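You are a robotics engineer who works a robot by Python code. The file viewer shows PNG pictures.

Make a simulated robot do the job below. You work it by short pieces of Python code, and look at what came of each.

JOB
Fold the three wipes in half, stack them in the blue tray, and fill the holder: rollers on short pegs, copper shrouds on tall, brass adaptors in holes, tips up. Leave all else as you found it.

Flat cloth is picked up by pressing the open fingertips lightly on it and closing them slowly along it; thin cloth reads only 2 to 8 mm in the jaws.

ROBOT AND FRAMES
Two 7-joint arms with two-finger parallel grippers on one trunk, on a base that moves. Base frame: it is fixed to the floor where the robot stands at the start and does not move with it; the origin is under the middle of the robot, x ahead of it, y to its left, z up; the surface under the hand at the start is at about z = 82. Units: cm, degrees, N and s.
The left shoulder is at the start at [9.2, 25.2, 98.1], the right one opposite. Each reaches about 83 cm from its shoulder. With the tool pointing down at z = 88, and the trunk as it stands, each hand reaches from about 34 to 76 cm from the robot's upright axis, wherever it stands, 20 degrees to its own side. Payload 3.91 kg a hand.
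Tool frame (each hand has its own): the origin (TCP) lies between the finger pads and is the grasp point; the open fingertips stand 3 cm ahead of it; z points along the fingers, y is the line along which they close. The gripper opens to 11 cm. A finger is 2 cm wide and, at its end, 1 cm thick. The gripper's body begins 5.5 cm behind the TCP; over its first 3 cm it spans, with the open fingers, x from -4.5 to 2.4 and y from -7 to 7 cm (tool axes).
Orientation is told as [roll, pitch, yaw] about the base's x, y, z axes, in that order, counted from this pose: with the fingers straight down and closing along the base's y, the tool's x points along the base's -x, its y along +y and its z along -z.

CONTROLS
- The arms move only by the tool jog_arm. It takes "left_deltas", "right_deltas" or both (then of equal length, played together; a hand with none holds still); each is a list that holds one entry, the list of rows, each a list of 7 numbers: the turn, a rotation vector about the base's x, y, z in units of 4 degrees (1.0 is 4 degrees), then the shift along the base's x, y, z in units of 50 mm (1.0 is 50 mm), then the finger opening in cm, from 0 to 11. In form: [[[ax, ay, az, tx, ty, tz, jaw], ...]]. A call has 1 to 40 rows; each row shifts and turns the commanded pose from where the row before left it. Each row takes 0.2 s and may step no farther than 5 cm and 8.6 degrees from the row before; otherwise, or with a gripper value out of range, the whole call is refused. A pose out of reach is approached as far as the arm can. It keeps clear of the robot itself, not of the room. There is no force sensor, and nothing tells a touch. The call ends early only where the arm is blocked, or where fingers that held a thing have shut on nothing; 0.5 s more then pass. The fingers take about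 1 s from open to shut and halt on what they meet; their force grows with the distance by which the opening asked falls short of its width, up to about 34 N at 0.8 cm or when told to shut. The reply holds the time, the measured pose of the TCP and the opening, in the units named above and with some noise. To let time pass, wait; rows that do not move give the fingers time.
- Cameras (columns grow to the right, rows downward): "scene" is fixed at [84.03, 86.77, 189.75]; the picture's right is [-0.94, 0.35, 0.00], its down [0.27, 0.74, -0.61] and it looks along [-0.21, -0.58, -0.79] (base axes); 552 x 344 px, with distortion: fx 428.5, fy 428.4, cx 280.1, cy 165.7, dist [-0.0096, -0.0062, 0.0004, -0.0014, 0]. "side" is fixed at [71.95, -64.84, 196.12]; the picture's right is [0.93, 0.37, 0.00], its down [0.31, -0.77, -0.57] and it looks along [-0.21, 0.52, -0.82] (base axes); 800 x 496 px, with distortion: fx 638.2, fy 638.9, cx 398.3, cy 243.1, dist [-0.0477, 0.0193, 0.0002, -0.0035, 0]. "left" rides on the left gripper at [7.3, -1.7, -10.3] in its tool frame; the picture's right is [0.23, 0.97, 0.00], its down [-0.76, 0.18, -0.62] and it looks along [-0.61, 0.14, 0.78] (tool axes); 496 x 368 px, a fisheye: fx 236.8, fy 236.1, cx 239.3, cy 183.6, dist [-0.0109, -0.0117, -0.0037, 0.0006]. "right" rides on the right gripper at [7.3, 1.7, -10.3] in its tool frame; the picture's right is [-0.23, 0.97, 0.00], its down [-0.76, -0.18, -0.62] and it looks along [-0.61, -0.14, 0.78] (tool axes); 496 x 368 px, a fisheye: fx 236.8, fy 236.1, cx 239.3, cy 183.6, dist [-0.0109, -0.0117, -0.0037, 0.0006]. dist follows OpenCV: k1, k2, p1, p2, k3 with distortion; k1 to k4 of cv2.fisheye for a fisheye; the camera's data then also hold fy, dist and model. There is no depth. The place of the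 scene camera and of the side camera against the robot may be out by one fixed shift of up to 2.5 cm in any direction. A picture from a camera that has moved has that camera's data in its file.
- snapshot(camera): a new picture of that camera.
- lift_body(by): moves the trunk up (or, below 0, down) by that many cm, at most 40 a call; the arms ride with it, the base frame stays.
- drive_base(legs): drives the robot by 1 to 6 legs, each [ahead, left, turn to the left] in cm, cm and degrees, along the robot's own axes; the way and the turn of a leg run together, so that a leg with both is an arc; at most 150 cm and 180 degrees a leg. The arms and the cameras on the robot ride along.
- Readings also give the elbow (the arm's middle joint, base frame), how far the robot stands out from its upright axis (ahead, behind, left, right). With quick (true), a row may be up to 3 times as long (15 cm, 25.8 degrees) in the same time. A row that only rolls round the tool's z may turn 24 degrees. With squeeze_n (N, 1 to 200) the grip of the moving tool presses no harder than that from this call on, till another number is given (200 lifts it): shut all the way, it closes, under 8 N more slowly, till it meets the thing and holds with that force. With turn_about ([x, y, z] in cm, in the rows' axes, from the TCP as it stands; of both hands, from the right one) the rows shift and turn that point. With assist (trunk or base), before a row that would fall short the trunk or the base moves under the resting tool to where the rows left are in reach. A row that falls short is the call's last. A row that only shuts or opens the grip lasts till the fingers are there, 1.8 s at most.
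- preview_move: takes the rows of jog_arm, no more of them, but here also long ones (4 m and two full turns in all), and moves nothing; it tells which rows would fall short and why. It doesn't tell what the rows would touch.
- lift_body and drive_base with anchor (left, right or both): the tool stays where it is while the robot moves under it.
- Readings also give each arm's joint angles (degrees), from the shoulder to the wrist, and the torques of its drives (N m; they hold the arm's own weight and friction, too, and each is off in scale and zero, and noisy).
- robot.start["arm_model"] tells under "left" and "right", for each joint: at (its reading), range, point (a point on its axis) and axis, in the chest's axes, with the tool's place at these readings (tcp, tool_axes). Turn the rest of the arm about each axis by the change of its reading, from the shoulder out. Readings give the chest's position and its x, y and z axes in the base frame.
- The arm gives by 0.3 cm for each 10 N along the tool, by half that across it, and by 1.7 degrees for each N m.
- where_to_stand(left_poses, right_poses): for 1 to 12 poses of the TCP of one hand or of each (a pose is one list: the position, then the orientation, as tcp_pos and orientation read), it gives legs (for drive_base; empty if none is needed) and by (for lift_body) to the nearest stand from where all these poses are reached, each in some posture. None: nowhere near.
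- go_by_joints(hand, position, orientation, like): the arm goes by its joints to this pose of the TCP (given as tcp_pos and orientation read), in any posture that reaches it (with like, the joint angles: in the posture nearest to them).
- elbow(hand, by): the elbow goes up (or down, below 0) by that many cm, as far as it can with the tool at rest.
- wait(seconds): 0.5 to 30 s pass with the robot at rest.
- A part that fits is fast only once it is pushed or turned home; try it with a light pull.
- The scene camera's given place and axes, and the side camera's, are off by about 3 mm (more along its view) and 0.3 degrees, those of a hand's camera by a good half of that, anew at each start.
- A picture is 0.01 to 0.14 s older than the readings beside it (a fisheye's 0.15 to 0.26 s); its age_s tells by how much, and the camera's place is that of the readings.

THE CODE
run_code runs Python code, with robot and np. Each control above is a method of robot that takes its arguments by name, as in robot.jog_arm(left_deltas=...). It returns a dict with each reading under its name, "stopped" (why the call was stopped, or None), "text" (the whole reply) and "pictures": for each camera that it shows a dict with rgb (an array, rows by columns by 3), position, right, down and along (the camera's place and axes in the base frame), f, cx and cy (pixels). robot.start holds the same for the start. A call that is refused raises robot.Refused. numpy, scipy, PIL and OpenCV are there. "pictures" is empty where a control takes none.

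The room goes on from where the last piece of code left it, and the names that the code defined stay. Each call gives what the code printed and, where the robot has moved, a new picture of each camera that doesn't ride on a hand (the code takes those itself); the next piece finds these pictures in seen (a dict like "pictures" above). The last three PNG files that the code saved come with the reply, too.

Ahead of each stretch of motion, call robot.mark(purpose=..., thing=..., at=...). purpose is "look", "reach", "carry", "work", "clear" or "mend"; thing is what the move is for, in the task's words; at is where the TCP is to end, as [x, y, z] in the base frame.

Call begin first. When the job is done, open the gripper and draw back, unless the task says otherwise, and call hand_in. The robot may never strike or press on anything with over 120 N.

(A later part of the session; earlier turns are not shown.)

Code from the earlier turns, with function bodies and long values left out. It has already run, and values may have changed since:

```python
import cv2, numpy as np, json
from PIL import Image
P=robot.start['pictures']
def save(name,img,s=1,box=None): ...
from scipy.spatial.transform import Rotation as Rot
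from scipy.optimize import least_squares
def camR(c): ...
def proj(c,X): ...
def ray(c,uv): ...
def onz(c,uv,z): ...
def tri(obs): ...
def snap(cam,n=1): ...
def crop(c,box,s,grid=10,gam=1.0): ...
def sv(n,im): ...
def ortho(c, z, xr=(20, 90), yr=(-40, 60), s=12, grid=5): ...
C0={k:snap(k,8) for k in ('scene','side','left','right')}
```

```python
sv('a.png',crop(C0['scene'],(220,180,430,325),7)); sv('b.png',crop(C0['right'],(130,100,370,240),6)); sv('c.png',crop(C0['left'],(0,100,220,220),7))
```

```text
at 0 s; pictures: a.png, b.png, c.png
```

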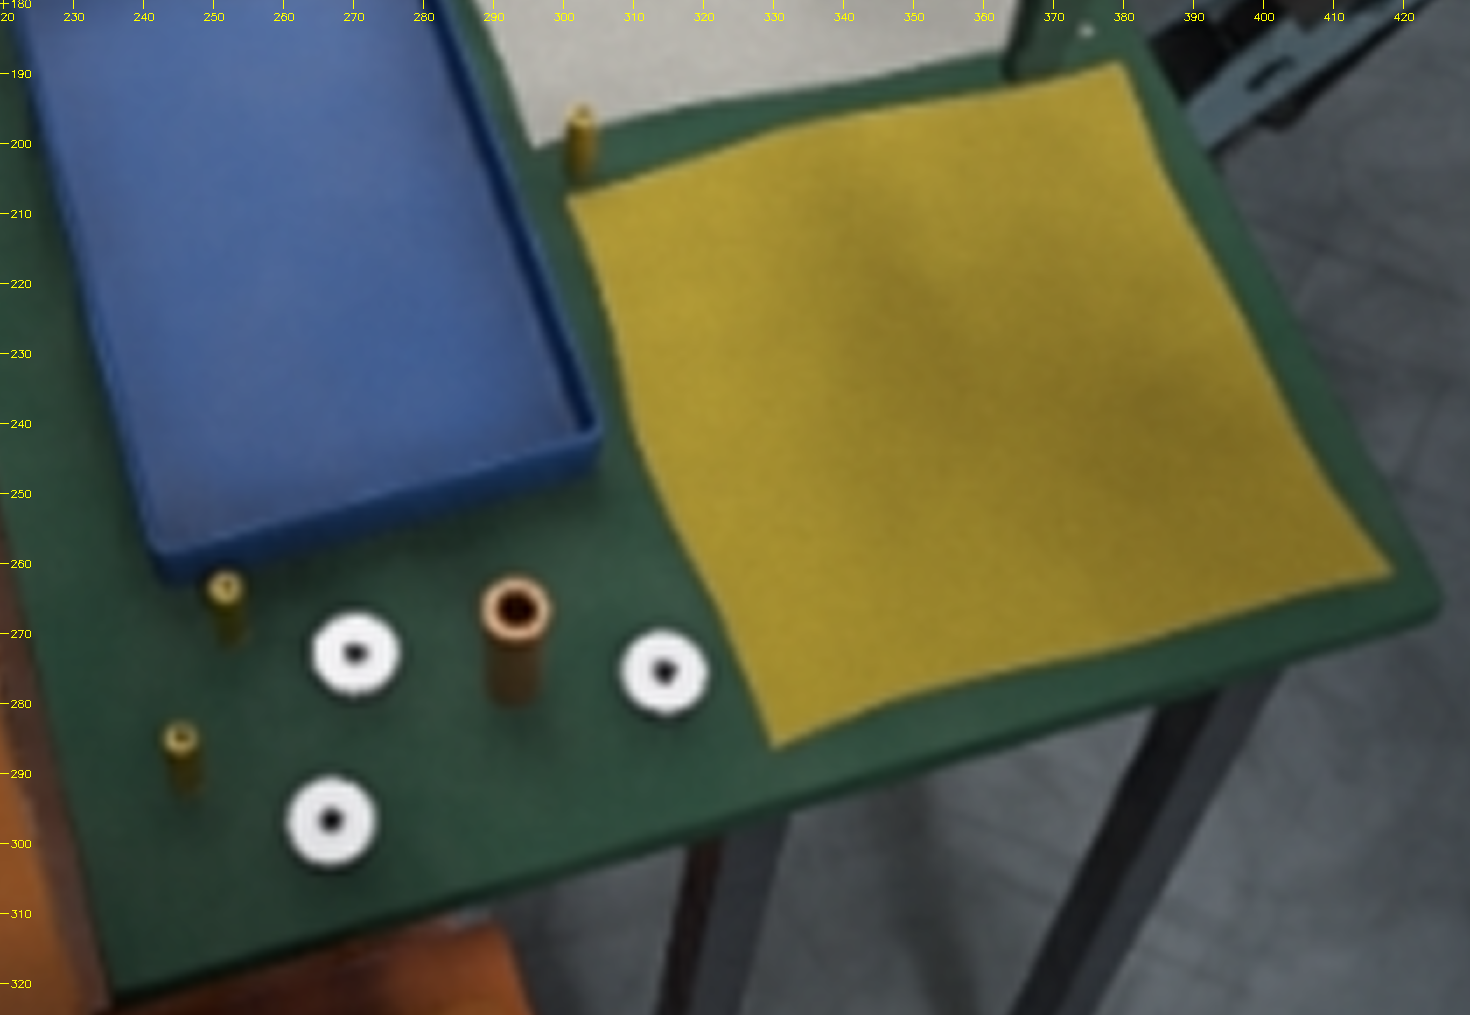

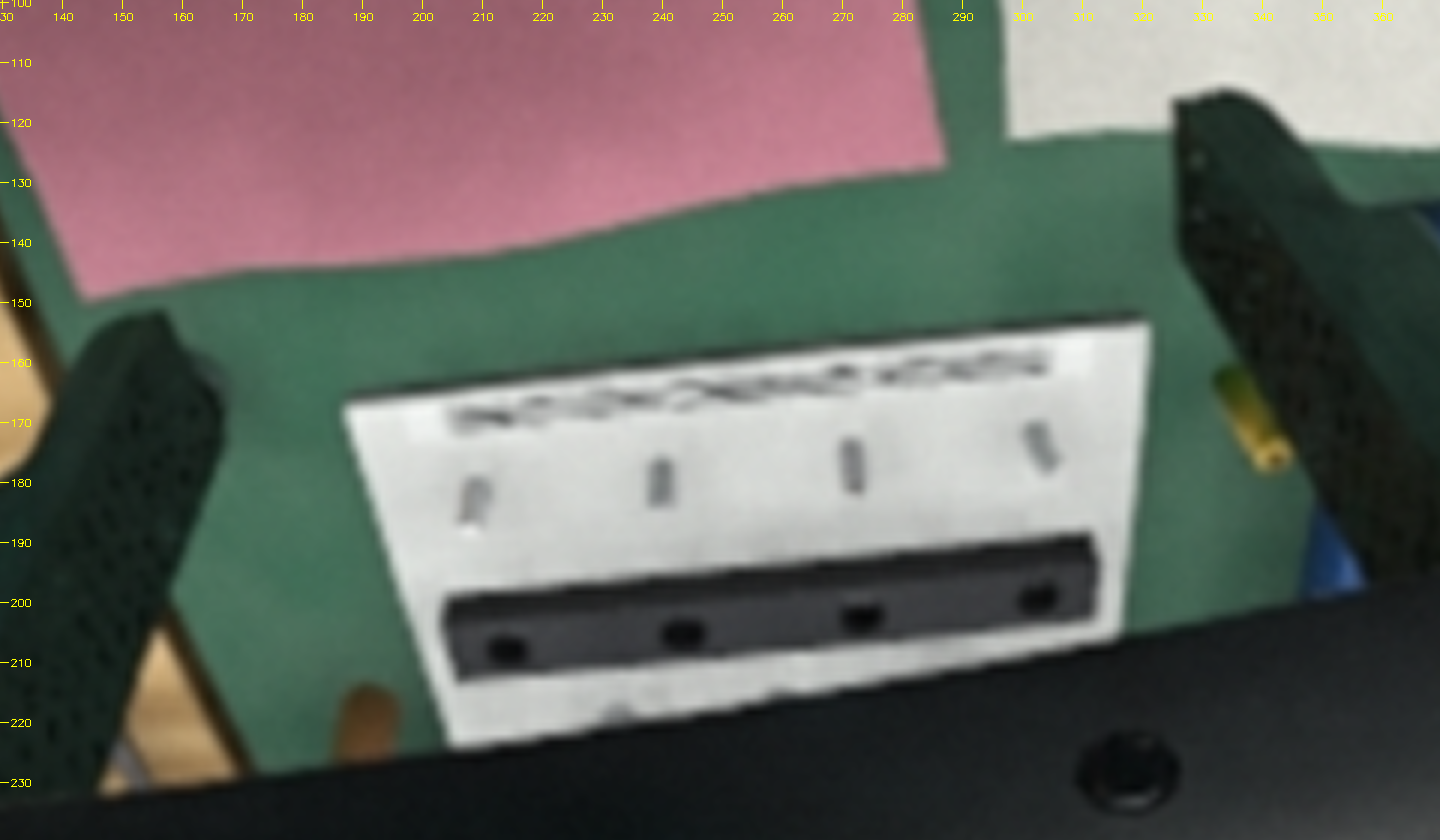

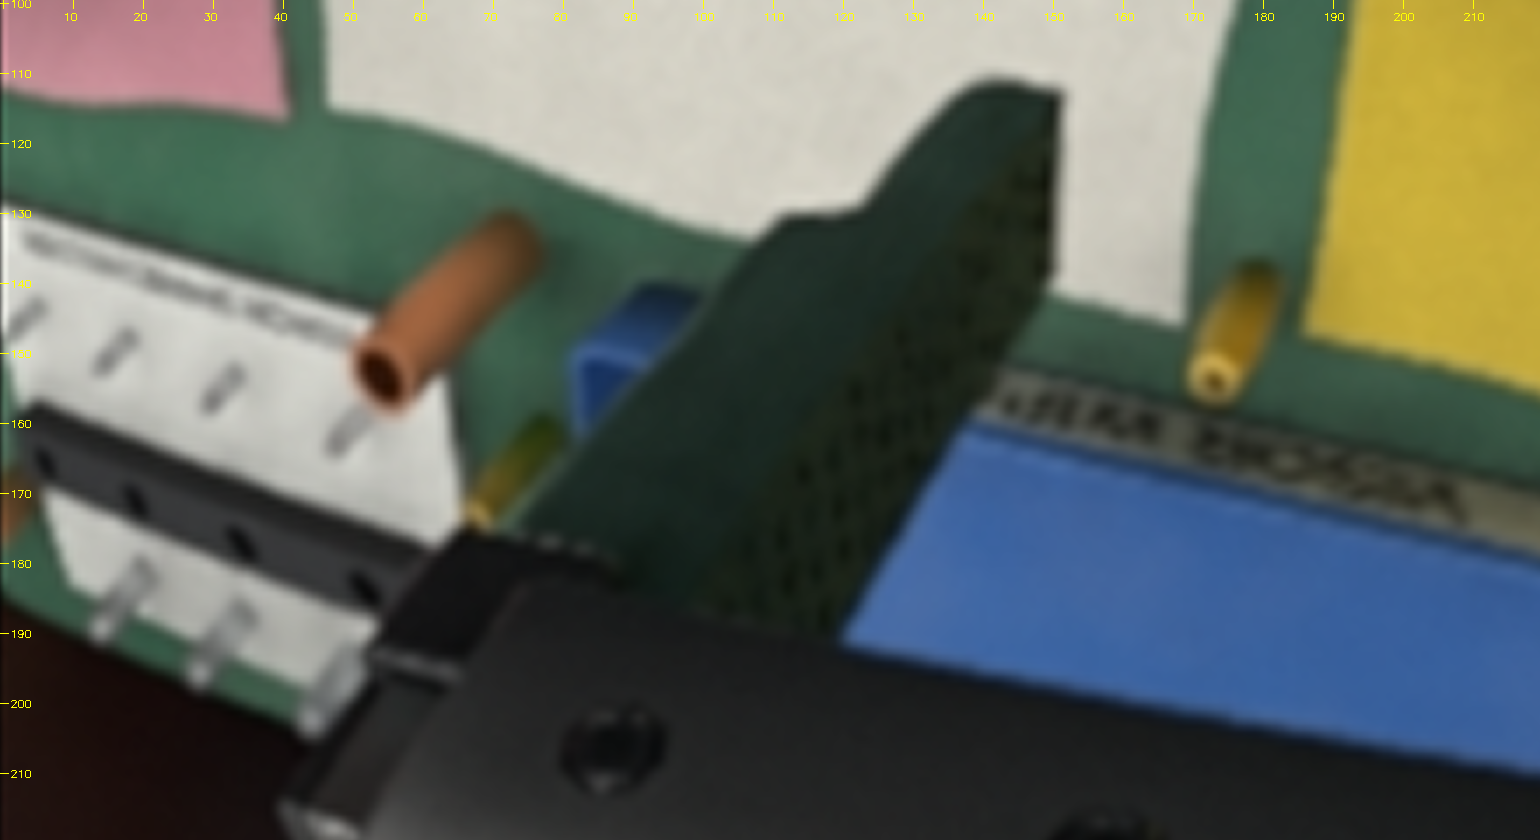

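```python
CR={'S1':('side',360,230,7),'S2':('side',440,100,7),'N1':('scene',180,70,10),'N2':('scene',220,180,7),'R1':('right',130,100,6),'L1':('left',0,100,7),'R0':('right',0,0,3),'L0':('left',0,0,3),'Na':('scene',160,0,4),'Sb':('side',250,70,3)}
def un(x0,y0,s,X,Y): return np.array([x0+(X-(s-1)/2)/s,y0+(Y-(s-1)/2)/s])
F={'pFL':dict(S1=(439,450),N1=(932,660),R1=(947,165),L1=(290,121)),
'pFR':dict(S1=(40,1200),N1=(748,177),R1=(84,303)),
'pNR':dict(Na=(641,303),R0=(305,42)),
'wFR':dict(S1=(446,400),N1=(964,695),R1=(1008,140),L1=(328,108)),
'wFL':dict(S2=(246,714),N1=(1162,1314),L1=(1186,326),R0=(1256,364)),
'yFR':dict(S2=(261,649),N2=(566,199),L1=(1304,335)),
'yFL':dict(S2=(527,155),N2=(773,749)),
'yNL':dict(N2=(1394,574),L0=(1189,174)),
'plNL':dict(S1=(692,359),N1=(821,805),R1=(1151,322)),
'plNR':dict(S1=(315,1030),N1=(670,313),R1=(343,407)),
'plFL':dict(S1=(1223,598),N1=(302,913)),
'plFR':dict(S1=(890,1318),N1=(198,401)),
'h1':dict(S1=(925,547),N1=(526,752),R1=(1038,598),L1=(366,588)),
'h2':dict(S1=(844,704),N1=(495,627),R1=(862,617),L1=(241,543)),
'h3':dict(S1=(759,871),N1=(463,506),R1=(684,634),L1=(136,501)),
'h4':dict(S1=(670,1046),N1=(434,391),R1=(507,650),L1=(43,463)),
'shM':dict(S1=(646,162),N1=(919,737),L1=(381,376)),
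'shR':dict(S1=(745,1283),N1=(261,216)),
'shL':dict(S2=(740,208),N2=(516,608),R0=(1443,487)),
'adA':dict(S2=(231,586),N1=(1232,1264),L1=(1215,381),R0=(1308,371)),
'adB':dict(S1=(831,257),N1=(750,833),R1=(1273,458)),
'adC':dict(S2=(963,441),N2=(226,586)),
'adD':dict(S2=(1094,366),N2=(181,737)),
'roR':dict(S1=(198,1174),N1=(661,212)),
'ro1':dict(S2=(581,227),N2=(665,672),L0=(908,588),R0=(1437,400)),
'ro2':dict(S2=(844,409),N2=(356,653),R0=(1381,510)),
'ro3':dict(S2=(969,317),N2=(331,821)),
't1':dict(S1=(1068,674),N1=(344,680)),'t2':dict(S1=(989,841),N1=(318,555),L1=(198,684)),'t3':dict(S1=(903,1017),N1=(291,440),L1=(98,636)),
's1':dict(S1=(752,461),N1=(691,714),R1=(1048,474)),'s2':dict(S1=(670,616),N1=(653,588),R1=(854,494)),'s3':dict(S1=(582,779),N1=(620,470),R1=(661,509)),'s4':dict(S1=(488,951),N1=(588,356),R1=(471,528)),
}
OB=[(n,CR[k][0],un(*CR[k][1:],*v)) for n in F for k,v in F[n].items()]
def adj(c,dp,dr):
    c=dict(c); R=Rot.from_rotvec(np.radians(dr)).as_matrix()
    c['position']=np.array(c['position'])+dp
    for k in('right','down','along'): c[k]=R@c[k]
    return c
names=list(F); cams=['scene','side','left','right']
X0=np.array([tri([(C0[c],uv) for m,c,uv in OB if m==n])[0] for n in names])
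def unpack(p):
    sh=p[:3]; cs={}
    for i,c in enumerate(cams):
        q=p[3+6*i:9+6*i]; cs[c]=adj(C0[c],q[:3]+(sh if i<2 else 0),q[3:])
    return cs,p[27:].reshape(-1,3)
def res(p):
    cs,X=unpack(p); r=[]
    for n,c,uv in OB: r+=list((proj(cs[c],X[names.index(n)])[0]-uv)/(0.3 if c in('side','scene') else 0.5))
    r+=list(p[:3]/1.5)
    for i in range(4):
        q=p[3+6*i:9+6*i]; r+=list(q[:3]/0.25)+list(q[3:]/0.25)
    zz=[X[i,2] for i,n in enumerate(names) if n[0] in'pwy' and n[:2]!='pl']
    r+=list((np.array(zz)-np.mean(zz))/0.05)
    for g in (['plNL','plNR','plFL','plFR'],['h1','h2','h3','h4'],['shM','shR','shL'],['adA','adB','adC','adD'],['roR','ro1','ro2','ro3'],['t1','t2','t3'],['s1','s2','s3','s4']):
        zz=np.array([X[names.index(n),2] for n in g]); r+=list((zz-zz.mean())/0.05)
    return np.array(r)
sol=least_squares(res,np.r_[np.zeros(27),X0.ravel()],loss='soft_l1')
np.set_printoptions(precision=2,suppress=True,linewidth=150)
print(sol.x[:3]); print(sol.x[3:27].reshape(4,6))
CS,X=unpack(sol.x); W=dict(zip(names,X))
for n in names: print(n,W[n],[ (c,np.round(proj(CS[c],W[n])[0]-uv,1).tolist()) for m,c,uv in OB if m==n])
```

```text
[-0.17  0.67 -1.15]
[[-0.12  0.02 -0.03 -0.01  0.08 -0.31]
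 [ 0.11  0.    0.01 -0.17 -0.07  0.1 ]
 [ 0.15  0.03 -0.29  0.18  0.05 -0.28]
 [-0.15 -0.05  0.42  0.3  -0.11  0.08]]
pFL [52.35 -2.74 82.16] [('side', [0.1, 0.0]), ('scene', [0.1, 0.4]), ('right', [-0.2, 0.0]), ('left', [-0.1, -0.2])]
pFR [ 50.63 -27.71  82.13] [('side', [-0.2, -0.1]), ('scene', [-0.3, 0.0]), ('right', [0.0, 0.2])]
pNR [ 25.31 -25.5   82.14] [('scene', [-0.2, -0.2]), ('right', [0.1, -0.3])]
wFR [51.91 -1.05 82.14] [('side', [0.0, -0.2]), ('scene', [-0.1, 0.2]), ('right', [-0.6, -0.0]), ('left', [-0.1, -0.1])]
wFL [54.81 23.84 82.14] [('side', [-0.0, -0.1]), ('scene', [-0.0, -0.0]), ('left', [0.1, 0.2]), ('right', [-0.4, -0.2])]
yFR [54.45 26.56 82.14] [('side', [0.0, -0.0]), ('scene', [-0.1, -0.1]), ('left', [0.1, -0.1])]
yFL [56.3  51.41 82.13] [('side', [0.1, -0.1]), ('scene', [0.0, -0.1])]
yNL [31.05 53.5  82.15] [('scene', [0.0, 0.1]), ('left', [-0.2, -0.0])]
plNL [58.15  2.5  82.86] [('side', [-0.3, -0.1]), ('scene', [-0.2, 0.6]), ('right', [-0.3, 0.4])]
plNR [ 55.68 -20.93  82.87] [('side', [-0.1, 0.1]), ('scene', [-0.1, 0.3]), ('right', [0.0, 0.0])]
plFL [74.78  0.71 82.84] [('side', [0.0, -0.1]), ('scene', [-0.0, -0.1])]
plFR [ 72.34 -22.7   82.85] [('side', [0.0, -0.0]), ('scene', [-0.0, -0.1])]
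h1 [66.5  -1.81 84.49] [('side', [0.0, -0.1]), ('scene', [0.1, -0.1]), ('right', [-0.2, 0.0]), ('left', [-0.0, 0.2])]
h2 [65.9  -7.34 84.51] [('side', [0.0, 0.1]), ('scene', [0.1, -0.1]), ('right', [0.1, -0.1]), ('left', [0.3, 0.1])]
h3 [ 65.32 -12.92  84.51] [('side', [0.1, 0.1]), ('scene', [0.2, 0.0]), ('right', [-0.1, 0.0]), ('left', [0.0, 0.1])]
h4 [ 64.74 -18.51  84.52] [('side', [0.0, 0.1]), ('scene', [0.2, 0.0]), ('right', [0.0, 0.0]), ('left', [0.2, 0.1])]
shM [55.51  5.05 88.15] [('side', [0.0, 0.1]), ('scene', [0.2, 0.0]), ('left', [-0.0, 0.2])]
shR [ 68.72 -25.15  88.15] [('side', [-0.0, -0.0]), ('scene', [-0.0, 0.0])]
shL [64.33 45.47 88.15] [('side', [-0.2, 0.2]), ('scene', [-0.0, 0.1]), ('right', [0.7, 0.8])]
adA [53.4  25.35 86.18] [('side', [-0.0, 0.1]), ('scene', [-0.1, -0.1]), ('left', [0.0, 0.1]), ('right', [0.5, -0.2])]
adB [61.23  5.26 86.17] [('side', [-0.0, -0.0]), ('scene', [0.1, -0.1]), ('right', [0.0, 0.2])]
adC [73.59 40.1  86.2 ] [('side', [-0.0, 0.1]), ('scene', [0.0, 0.1])]
adD [76.9  45.02 86.19] [('side', [-0.0, 0.1]), ('scene', [0.0, 0.0])]
roR [ 54.39 -25.87  83.18] [('side', [-0.0, 0.0]), ('scene', [0.0, 0.0])]
ro1 [59.12 47.67 83.18] [('side', [-0.0, -0.0]), ('scene', [-0.1, 0.0]), ('left', [-0.1, 0.0]), ('right', [0.1, -0.2])]
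ro2 [69.59 42.92 83.17] [('side', [0.0, -0.0]), ('scene', [-0.0, -0.0]), ('right', [-0.0, -0.0])]
ro3 [72.59 48.65 83.17] [('side', [0.0, 0.0]), ('scene', [0.0, -0.0])]
t1 [71.38 -5.14 86.33] [('side', [0.0, -0.0]), ('scene', [0.1, -0.1])]
t2 [ 70.82 -10.67  86.35] [('side', [0.0, -0.0]), ('scene', [-0.1, 0.1]), ('left', [-0.3, -0.8])]
t3 [ 70.22 -16.24  86.33] [('side', [0.1, -0.0]), ('scene', [0.0, -0.2]), ('left', [-0.0, -0.5])]
s1 [61.17 -1.24 84.91] [('side', [0.1, -0.0]), ('scene', [-0.1, -0.3]), ('right', [0.0, -0.5])]
s2 [60.63 -6.81 84.92] [('side', [0.1, 0.2]), ('scene', [0.0, -0.1]), ('right', [0.4, -0.3])]
s3 [ 60.02 -12.34  84.91] [('side', [-0.1, 0.1]), ('scene', [0.1, -0.0]), ('right', [0.3, 0.2])]
s4 [ 59.41 -17.94  84.91] [('side', [0.0, -0.0]), ('scene', [0.1, 0.0]), ('right', [-0.1, 0.1])]
at 0 s; pictures: none, as the robot has not moved
```

```python
def T(**kw): 
    X,e=tri([(CS[CR[k][0]],un(*CR[k][1:],*v)) for k,v in kw.items()]); return X,e
print('tray NR top',T(S1=(700,105),N1=(955,893),L1=(575,345)))
print('tray FR top',T(S1=(1268,335),N1=(400,1022)))
print('tray NL top',T(S2=(487,352),N2=(602,436)))
print('tray FL top',T(S2=(998,530),N2=(155,560)))
print('hook',T(Sb=(998,606),Na=(150,779)),T(Sb=(910,843),Na=(150,779)),T(Sb=(1058,405),Na=(150,779)))
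print('hook2',T(Sb=(800,1120),Na=(77,425)),T(Sb=(910,843),Na=(77,425)))
print('table FL',T(S2=(1237,363),N2=(112,992)))
sv('a.png',ortho(CS['scene'],82.14,(20,85),(-35,60),14)); sv('b.png',ortho(CS['side'],82.14,(20,85),(-35,60),14))
sv('c.png',np.vstack([crop(C0['side'],(0,0,800,496),1.6,50),crop(C0['scene'],(0,0,552,344),1280/552,50)[:,:1280]]) )
```

```text
tray NR top (array([55.88,  9.26, 85.42]), [array([-0.3,  0.3]), array([0.2, 0.2]), array([-0.1,  0.7])])
tray FR top (array([73.5 ,  7.97, 85.38]), [array([-0.8, -0.4]), array([-0.6,  0.1])])
tray NL top (array([58.03, 38.82, 85.3 ]), [array([0.1, 0.1]), array([ 0.1, -0. ])])
tray FL top (array([75.58, 37.71, 85.26]), [array([0.3, 0.1]), array([ 0.2, -0.1])])
hook (array([81.45, 13.05, 84.51]), [array([0.8, 0.3]), array([ 0.5, -0.1])]) (array([81.25,  1.88, 68.91]), [array([0.2, 0.1]), array([ 0.1, -0. ])]) (array([81.2 , 21.52, 96.3 ]), [array([3.3, 1.1]), array([ 2.5, -0.6])])
hook2 (array([ 78.6 , -25.57,  84.16]), [array([0.4, 0.2]), array([ 0.2, -0. ])]) (array([ 79.22, -12.46,  96.27]), [array([0.2, 0.1]), array([ 0.1, -0. ])])
table FL (array([81.69, 51.32, 81.95]), [array([0.1, 0. ]), array([ 0.1, -0. ])])
at 0 s; pictures: a.png, b.png, c.png
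```

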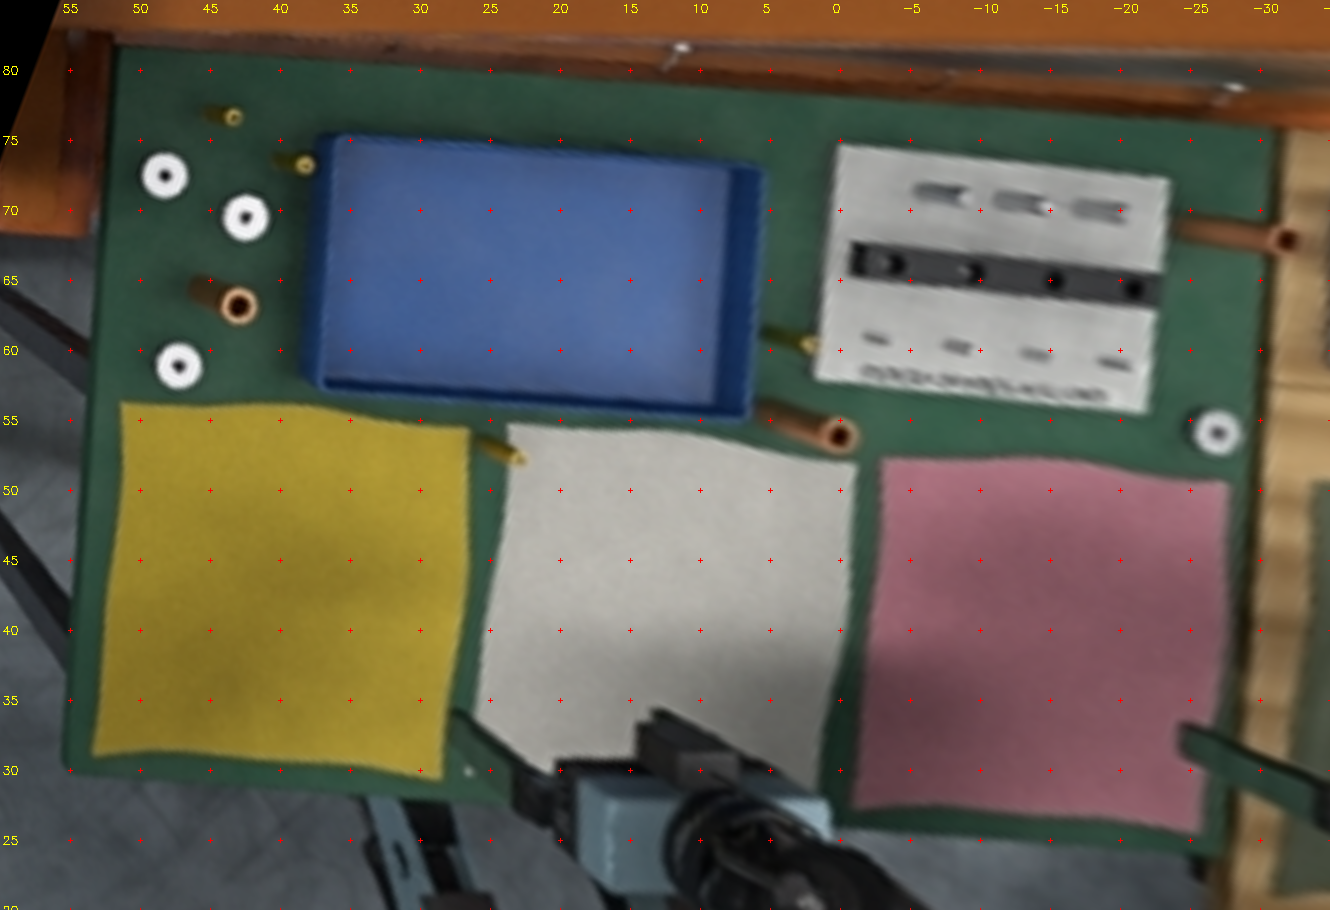

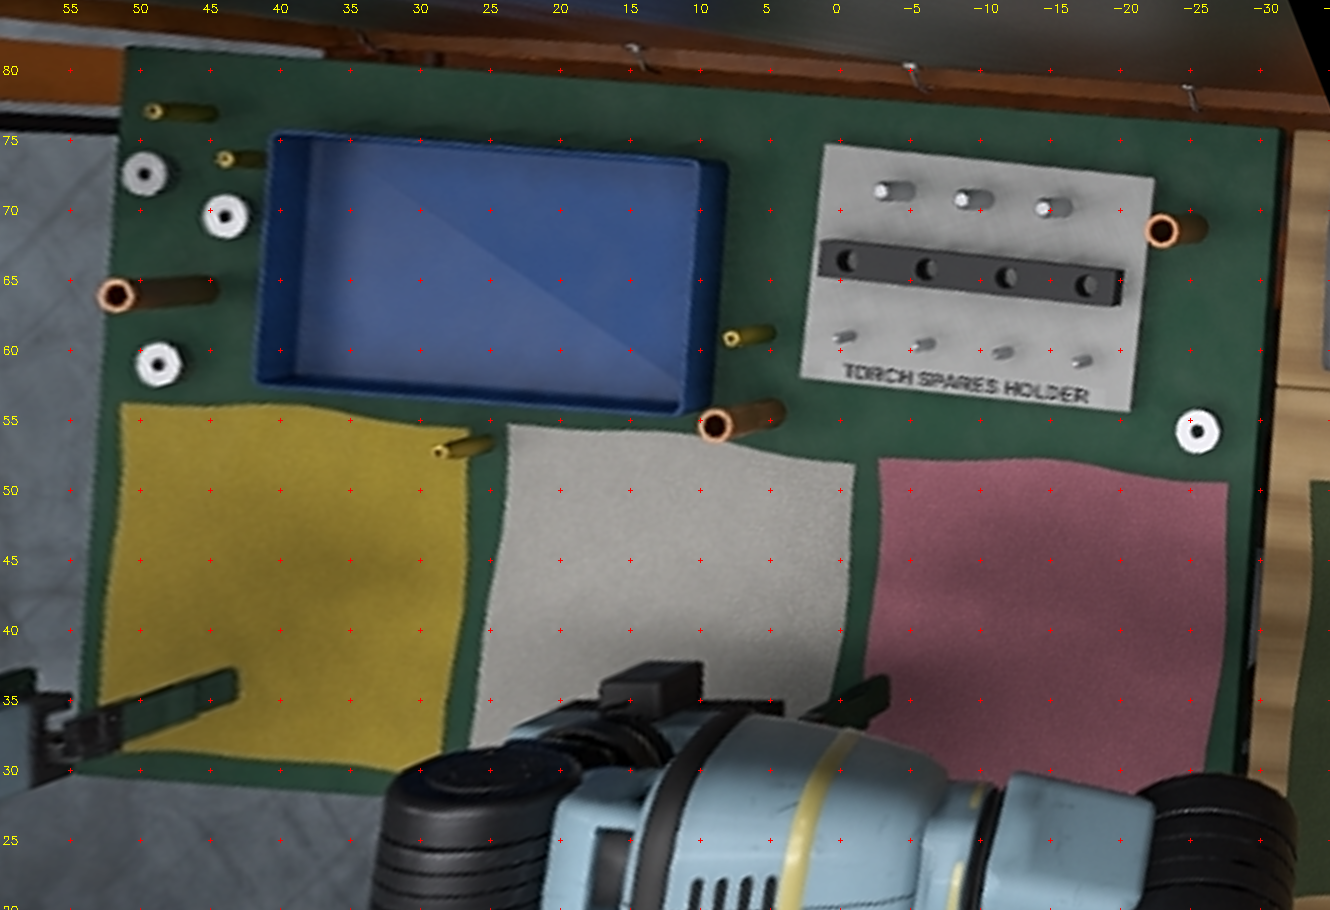

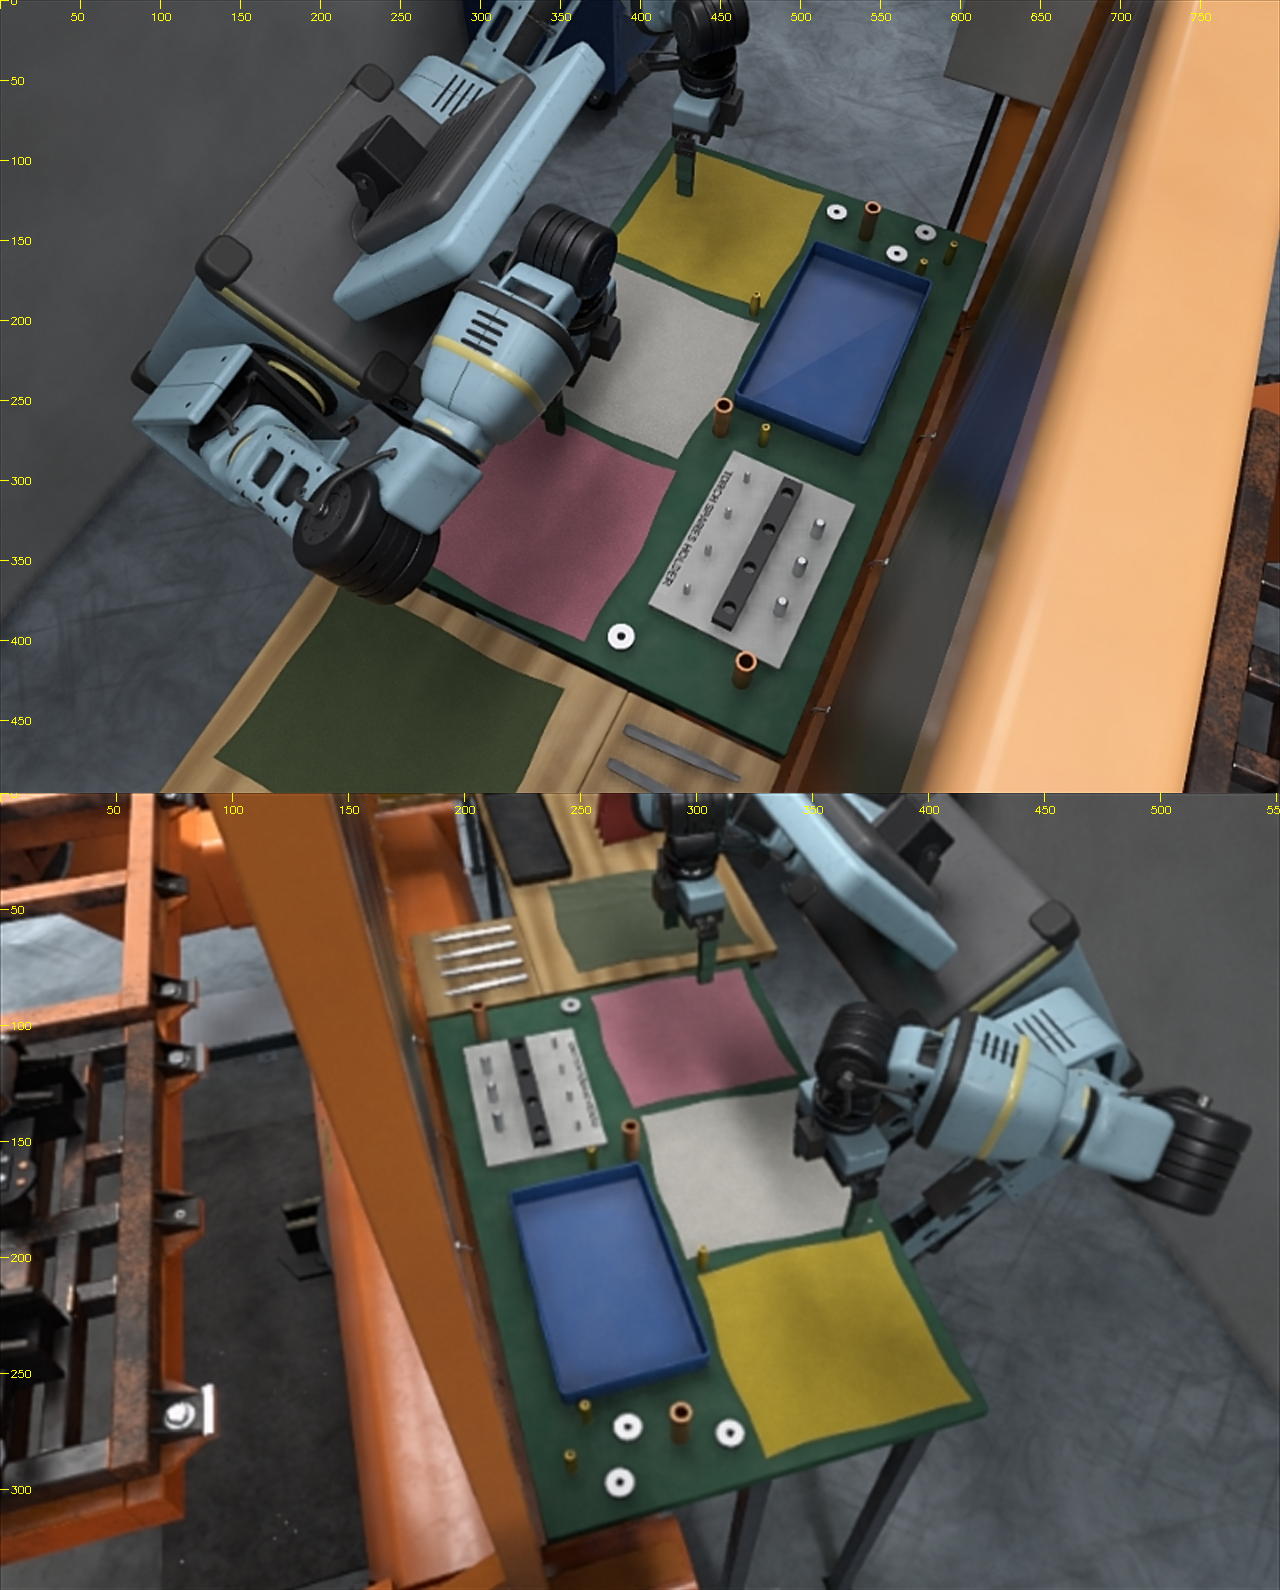

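```python
def wts(l=None,r=None):
    kw={}
    if l: kw['left_poses']=l
    if r: kw['right_poses']=r
    try: return robot.where_to_stand(**kw)['text']
    except robot.Refused as e: return 'REF '+str(e)
print('pink',wts([[39.8,-5,85,0,0,-94],[39.8,-5,105,0,0,-94]],[[38.2,-23.8,85,0,0,86],[38.2,-23.8,105,0,0,86]]))
print('tray',wts([[72,32.5,103,0,0,-94],[61,33,86,0,0,-94]],[[71,13.5,103,0,0,86],[60,14,86,0,0,86]]))
print('tray2',wts([[61,32.5,105,0,0,-94],[72,33,86,0,0,-94]],[[60,13.5,105,0,0,86],[71,14,86,0,0,86]]))
print('yellow',wts([[43.5,49.5,85,0,0,-94]],[[42.2,30.5,85,0,0,86]]))
print('parts',wts([[76.9,45,88,0,0,0],[66.5,-2,90,0,0,0],[71.4,-5,93,0,0,0],[59,-18,88,0,0,0]]))
print('parts tilt',wts([[76.9,45,88,0,-25,0],[66.5,-2,90,0,-25,0],[71.4,-5,93,0,-25,0],[59,-18,88,0,-25,0]]))
print('parts r',wts(None,[[68.7,-25,88,0,0,0],[66.5,-2,90,0,0,0],[71.4,-5,93,0,0,0],[59,-18,88,0,0,0]]))
```

```text
pink legs: []
by: 20.0
tray legs: None
by: None
tray2 legs: None
by: None
yellow legs: [[0.0, 22.5, 0.0]]
by: 0.0
parts legs: [[0.0, 15.0, 0.0], [0.0, 0.0, -60.0]]
by: 0.0
parts tilt legs: [[0.0, 0.0, -30.0]]
by: 0.0
parts r legs: [[0.0, 0.0, 30.0]]
by: 0.0
at 0 s; pictures: scene, side
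```

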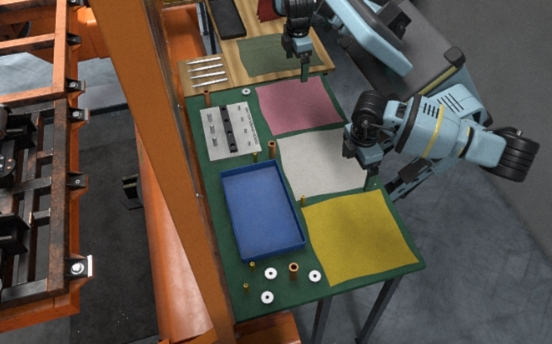

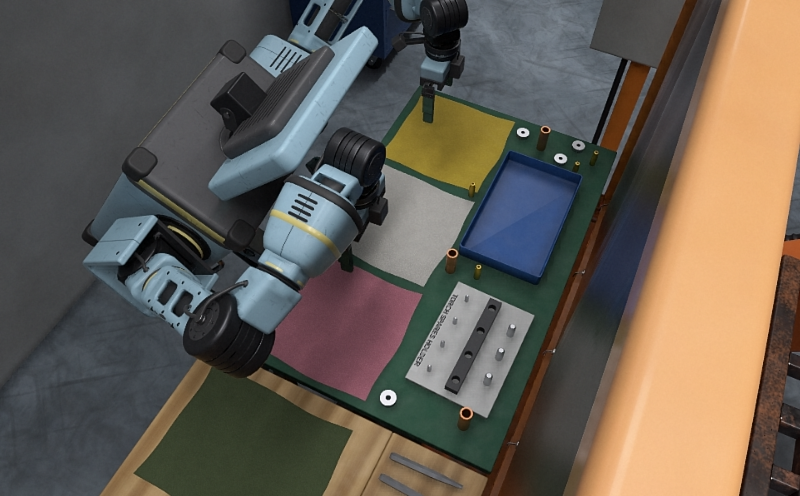

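```python
AM=robot.start['arm_model']
R0=np.diag([-1.,1,-1])
def Rof(o): return Rot.from_euler('xyz',o,degrees=True).as_matrix()@R0
def oof(R): return Rot.from_matrix(R@R0.T).as_euler('xyz',degrees=True)
def fk(h,q,cp,ca,full=False):
    m=AM[h]; R=np.eye(3); t=np.zeros(3); pts=[];axs=[]
    for i in range(7):
        a=np.array(m['axis'][i]);a=a/np.linalg.norm(a);p=np.array(m['point'][i])
        pts.append(R@p+t);axs.append(R@a)
        Ri=Rot.from_rotvec(a*np.radians(q[i]-m['at'][i])).as_matrix()
        t=R@(p-Ri@p)+t;R=R@Ri
    A=np.array(ca).T
    tcp=A@(R@np.array(m['tcp'])+t)+cp; Rt=A@R@np.array(m['tool_axes']).T
    if full: return tcp,Rt,np.array(pts)@A.T+cp,np.array(axs)@A.T
    return tcp,Rt
S=robot.start
for h in('left','right'):
    o=fk(h,S[h+'_joint angles'],np.array(S['chest position']),S['chest axes'],True); print(o[0],oof(o[1]));print(o[2])
def pv(l=None,r=None,st=None):
    st=st or S; kw={}
    for h,L in(('left',l),('right',r)):
        if L is None: continue
        p=np.array(st[h+'_tcp_pos']);R=Rof(st[h+'_orientation']);rows=[]
        for w in L:
            p2=np.array(w[:3],float);R2=Rof(w[3:6]) if len(w)>=6 else w[3]
            rows.append(list(np.degrees(Rot.from_matrix(R2@R.T).as_rotvec())/4)+list((p2-p)/5)+[5]);p,R=p2,R2
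        kw[h+'_deltas']=[[list(map(float,x)) for x in rows]]
    try: return robot.preview_move(**kw)['text']
    except robot.Refused as e: return 'REF '+str(e)
print(pv([[39.8,-5,92,0,0,-94],[39.8,-5,85,0,0,-94],[39.8,-5,105,0,0,-94]],[[38.2,-23.8,92,0,0,86],[38.2,-23.8,85,0,0,86],[38.2,-23.8,105,0,0,86]]))
print(pv([[39.8,-5,92,0,0,-94],[39.8,-5,85,0,0,-94],[39.8,-5,105,0,0,-94]],None))
print(pv(None,[[38.2,-23.8,92,0,0,86],[38.2,-23.8,85,0,0,86],[38.2,-23.8,105,0,0,86]]))
print(pv([[41.8,21.5,92,0,0,-96],[41.8,21.5,85,0,0,-96],[41.8,21.5,105,0,0,-96]],[[40,3,92,0,0,84],[40,3,85,0,0,84],[40,3,105,0,0,84]]))
```

```text
[ 42.02  32.17 103.75] [ 0.05 -0.53  0.17]
[[  9.17  18.2   98.1 ]
 [  9.17  25.2   98.1 ]
 [ 10.9   33.19 103.84]
 [ 17.52  50.6  118.15]
 [ 26.24  45.94 120.94]
 [ 41.84  32.15 122.75]
 [ 41.89  32.15 117.25]]
[ 42.53  -8.24 105.78] [-0.41  0.16 -0.32]
[[  9.17 -18.2   98.1 ]
 [  9.17 -25.2   98.1 ]
 [ 16.9  -29.41 102.81]
 [ 35.76 -36.53 114.86]
 [ 39.6  -27.98 119.1 ]
 [ 42.59  -8.11 124.78]
 [ 42.58  -8.15 119.27]]
left hand would fall short: row 1, 2, 3 (row 1: joint 2 at its end (1 is at the shoulder); short by 16.6 cm and 40.0 degrees; the last pose is in reach with the trunk moved by 20.0 cm; with assist the robot looks for a place from which the rows are in reach)
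right hand would fall short: row 1, 2, 3 (row 1: joint 6, 7 at its end (1 is at the shoulder); short by 2.4 cm and 10.0 degrees; another posture of the arm reaches the last pose; with assist the robot looks for a place from which the rows are in reach)
left hand would fall short: row 1, 2, 3 (row 1: joint 2 at its end (1 is at the shoulder); short by 16.6 cm and 40.0 degrees; the last pose is in reach with the trunk moved by 20.0 cm; with assist the robot looks for a place from which the rows are in reach)
right hand would fall short: row 1, 2, 3 (row 1: joint 6, 7 at its end (1 is at the shoulder); short by 2.4 cm and 10.0 degrees; another posture of the arm reaches the last pose; with assist the robot looks for a place from which the rows are in reach)
every row is in reach
at 0 s; pictures: scene, side
```

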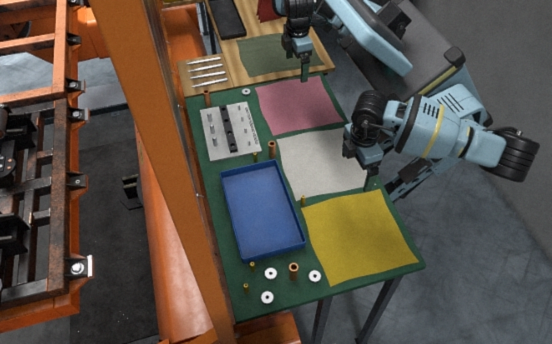

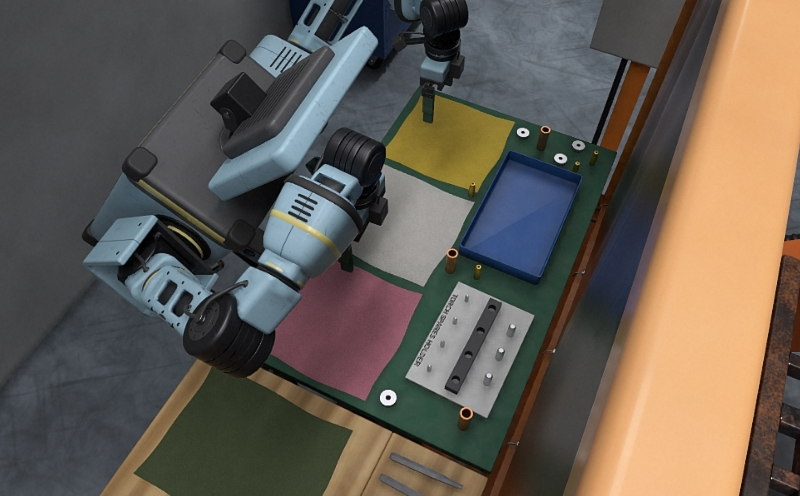

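```python
def Ry(a): return Rot.from_euler('y',a,degrees=True).as_matrix()
def Rx(a): return Rot.from_euler('x',a,degrees=True).as_matrix()
def Rz(a): return Rot.from_euler('z',a,degrees=True).as_matrix()
def ori(yaw,lean=0,az=0): # lean>0: fingers point toward azimuth az
    return Rz(az)@Ry(-lean)@Rz(-az)@Rz(yaw)@R0
def L6(p,R): return [float(v) for v in list(p)+list(oof(R))]
print(ori(0,20)[:,2])
for x in (60,63,66,69,72):
  for z in (86,103):
    print(x,z,wts([L6([x,9.5,z],ori(-90))],[L6([x,-9.5,z],ori(90))]).replace('\n',' '),'|',wts([L6([x,9.5,z],ori(-90,25))],[L6([x,-9.5,z],ori(90,25))]).replace('\n',' '))
for x in (70,72,74,76,80,90):
  print(x,[wts([L6([x,25,z],ori(0))]).replace('\n',' ') for z in (70,86,100,110)])
```

```text
[ 0.34  0.   -0.94]
60 86 legs: [] by: 0.0 | legs: [] by: 0.0
60 103 legs: [] by: 10.0 | legs: [] by: 0.0
63 86 legs: [] by: 0.0 | legs: [] by: 0.0
63 103 legs: [] by: 10.0 | legs: [] by: 10.0
66 86 legs: [] by: -10.0 | legs: [] by: 0.0
66 103 legs: None by: None | legs: [] by: 10.0
69 86 legs: None by: None | legs: [] by: -10.0
69 103 legs: None by: None | legs: [] by: 10.0
72 86 legs: None by: None | legs: [] by: -10.0
72 103 legs: None by: None | legs: [] by: 10.0
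70 ['legs: [[0.0, 0.0, -30.0]] by: 0.0', 'legs: [[0.0, 0.0, -30.0]] by: 0.0', 'legs: [[0.0, 0.0, -30.0]] by: 10.0', 'legs: [[0.0, 0.0, -60.0]] by: 20.0']
72 ['legs: [[0.0, 0.0, -30.0]] by: 0.0', 'legs: [[0.0, 0.0, -30.0]] by: 0.0', 'legs: [[0.0, 0.0, -60.0]] by: 10.0', 'legs: [[0.0, 0.0, -60.0]] by: 20.0']
74 ['legs: [[0.0, 7.5, 0.0], [0.0, 0.0, -60.0]] by: 0.0', 'legs: [[0.0, 0.0, -60.0]] by: 0.0', 'legs: [[0.0, 7.5, 0.0], [0.0, 0.0, -60.0]] by: 10.0', 'legs: [[0.0, 7.5, 0.0], [0.0, 0.0, -60.0]] by: 20.0']
76 ['legs: [[0.0, 7.5, 0.0], [0.0, 0.0, -60.0]] by: 0.0', 'legs: [[0.0, 7.5, 0.0], [0.0, 0.0, -60.0]] by: 0.0', 'legs: [[0.0, 15.0, 0.0], [0.0, 0.0, -60.0]] by: 10.0', 'legs: [[0.0, 7.5, 0.0], [0.0, 0.0, -60.0]] by: 20.0']
80 ['legs: [[0.0, 22.5, 0.0], [0.0, 0.0, -60.0]] by: -10.0', 'legs: [[0.0, 15.0, 0.0], [0.0, 0.0, -60.0]] by: 0.0', 'legs: [[0.0, 15.0, 0.0], [0.0, 0.0, -60.0]] by: 10.0', 'legs: [[0.0, 7.5, 0.0], [0.0, 0.0, -60.0]] by: 20.0']
90 ['legs: [[45.0, 82.5, 0.0], [0.0, 0.0, -90.0]] by: -10.0', 'legs: [[45.0, 82.5, 0.0], [0.0, 0.0, -90.0]] by: 0.0', 'legs: [[45.0, 82.5, 0.0], [0.0, 0.0, -90.0]] by: 10.0', 'legs: [[45.0, 82.5, 0.0], [0.0, 0.0, -90.0]] by: 20.0']
at 0 s; pictures: scene, side
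```

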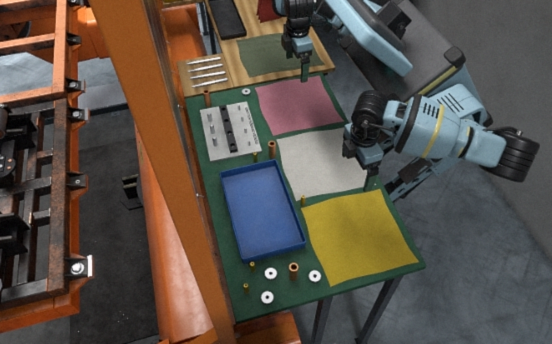

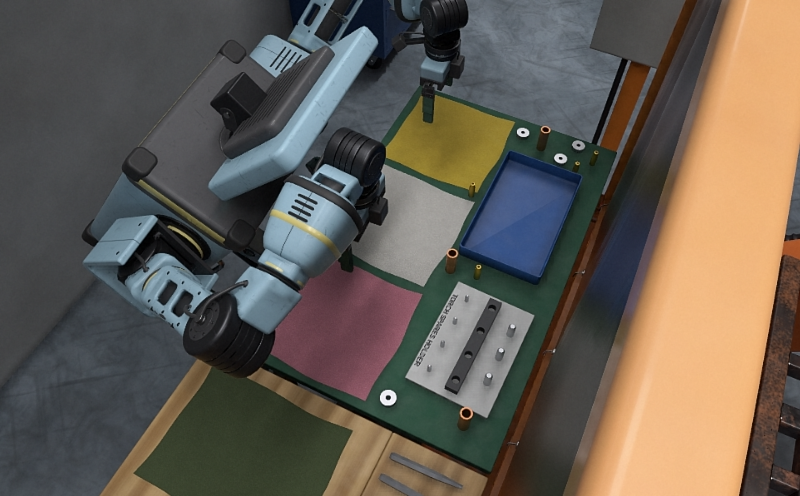

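```python
c=CS['scene']; box=(280,60,520,344); s=5
im=crop(c,box,s,20,gam=0.6)
def mk(im,c,box,s,X,txt='',col=(255,0,0),sz=8):
    uv=proj(c,X)[0]; p=(int(round((uv[0]-box[0])*s+(s-1)/2)),int(round((uv[1]-box[1])*s+(s-1)/2)))
    cv2.drawMarker(im,p,col,cv2.MARKER_CROSS,sz,1)
    if txt: cv2.putText(im,txt,(p[0]+5,p[1]-3),0,0.4,col,1)
for x in(-30,-15,0,15,30):
    for y in(0,25,50): mk(im,c,box,s,[x,y,20],f'{x},{y}')
for z in (0,20,40,60,78):
    mk(im,c,box,s,[35,50,z],f'z{z}',(0,255,0)); mk(im,c,box,s,[55,50,z],f'z{z}',(0,255,255))
sv('a.png',im)
c=CS['side']; box=(60,0,460,420); s=3
im=crop(c,box,s,20,gam=0.6)
for x in(-30,-15,0,15,30):
    for y in(0,-25,-50): mk(im,c,box,s,[x,y,20],f'{x},{y}')
sv('b.png',im)
```

```text
at 0 s; pictures: a.png, b.png
```

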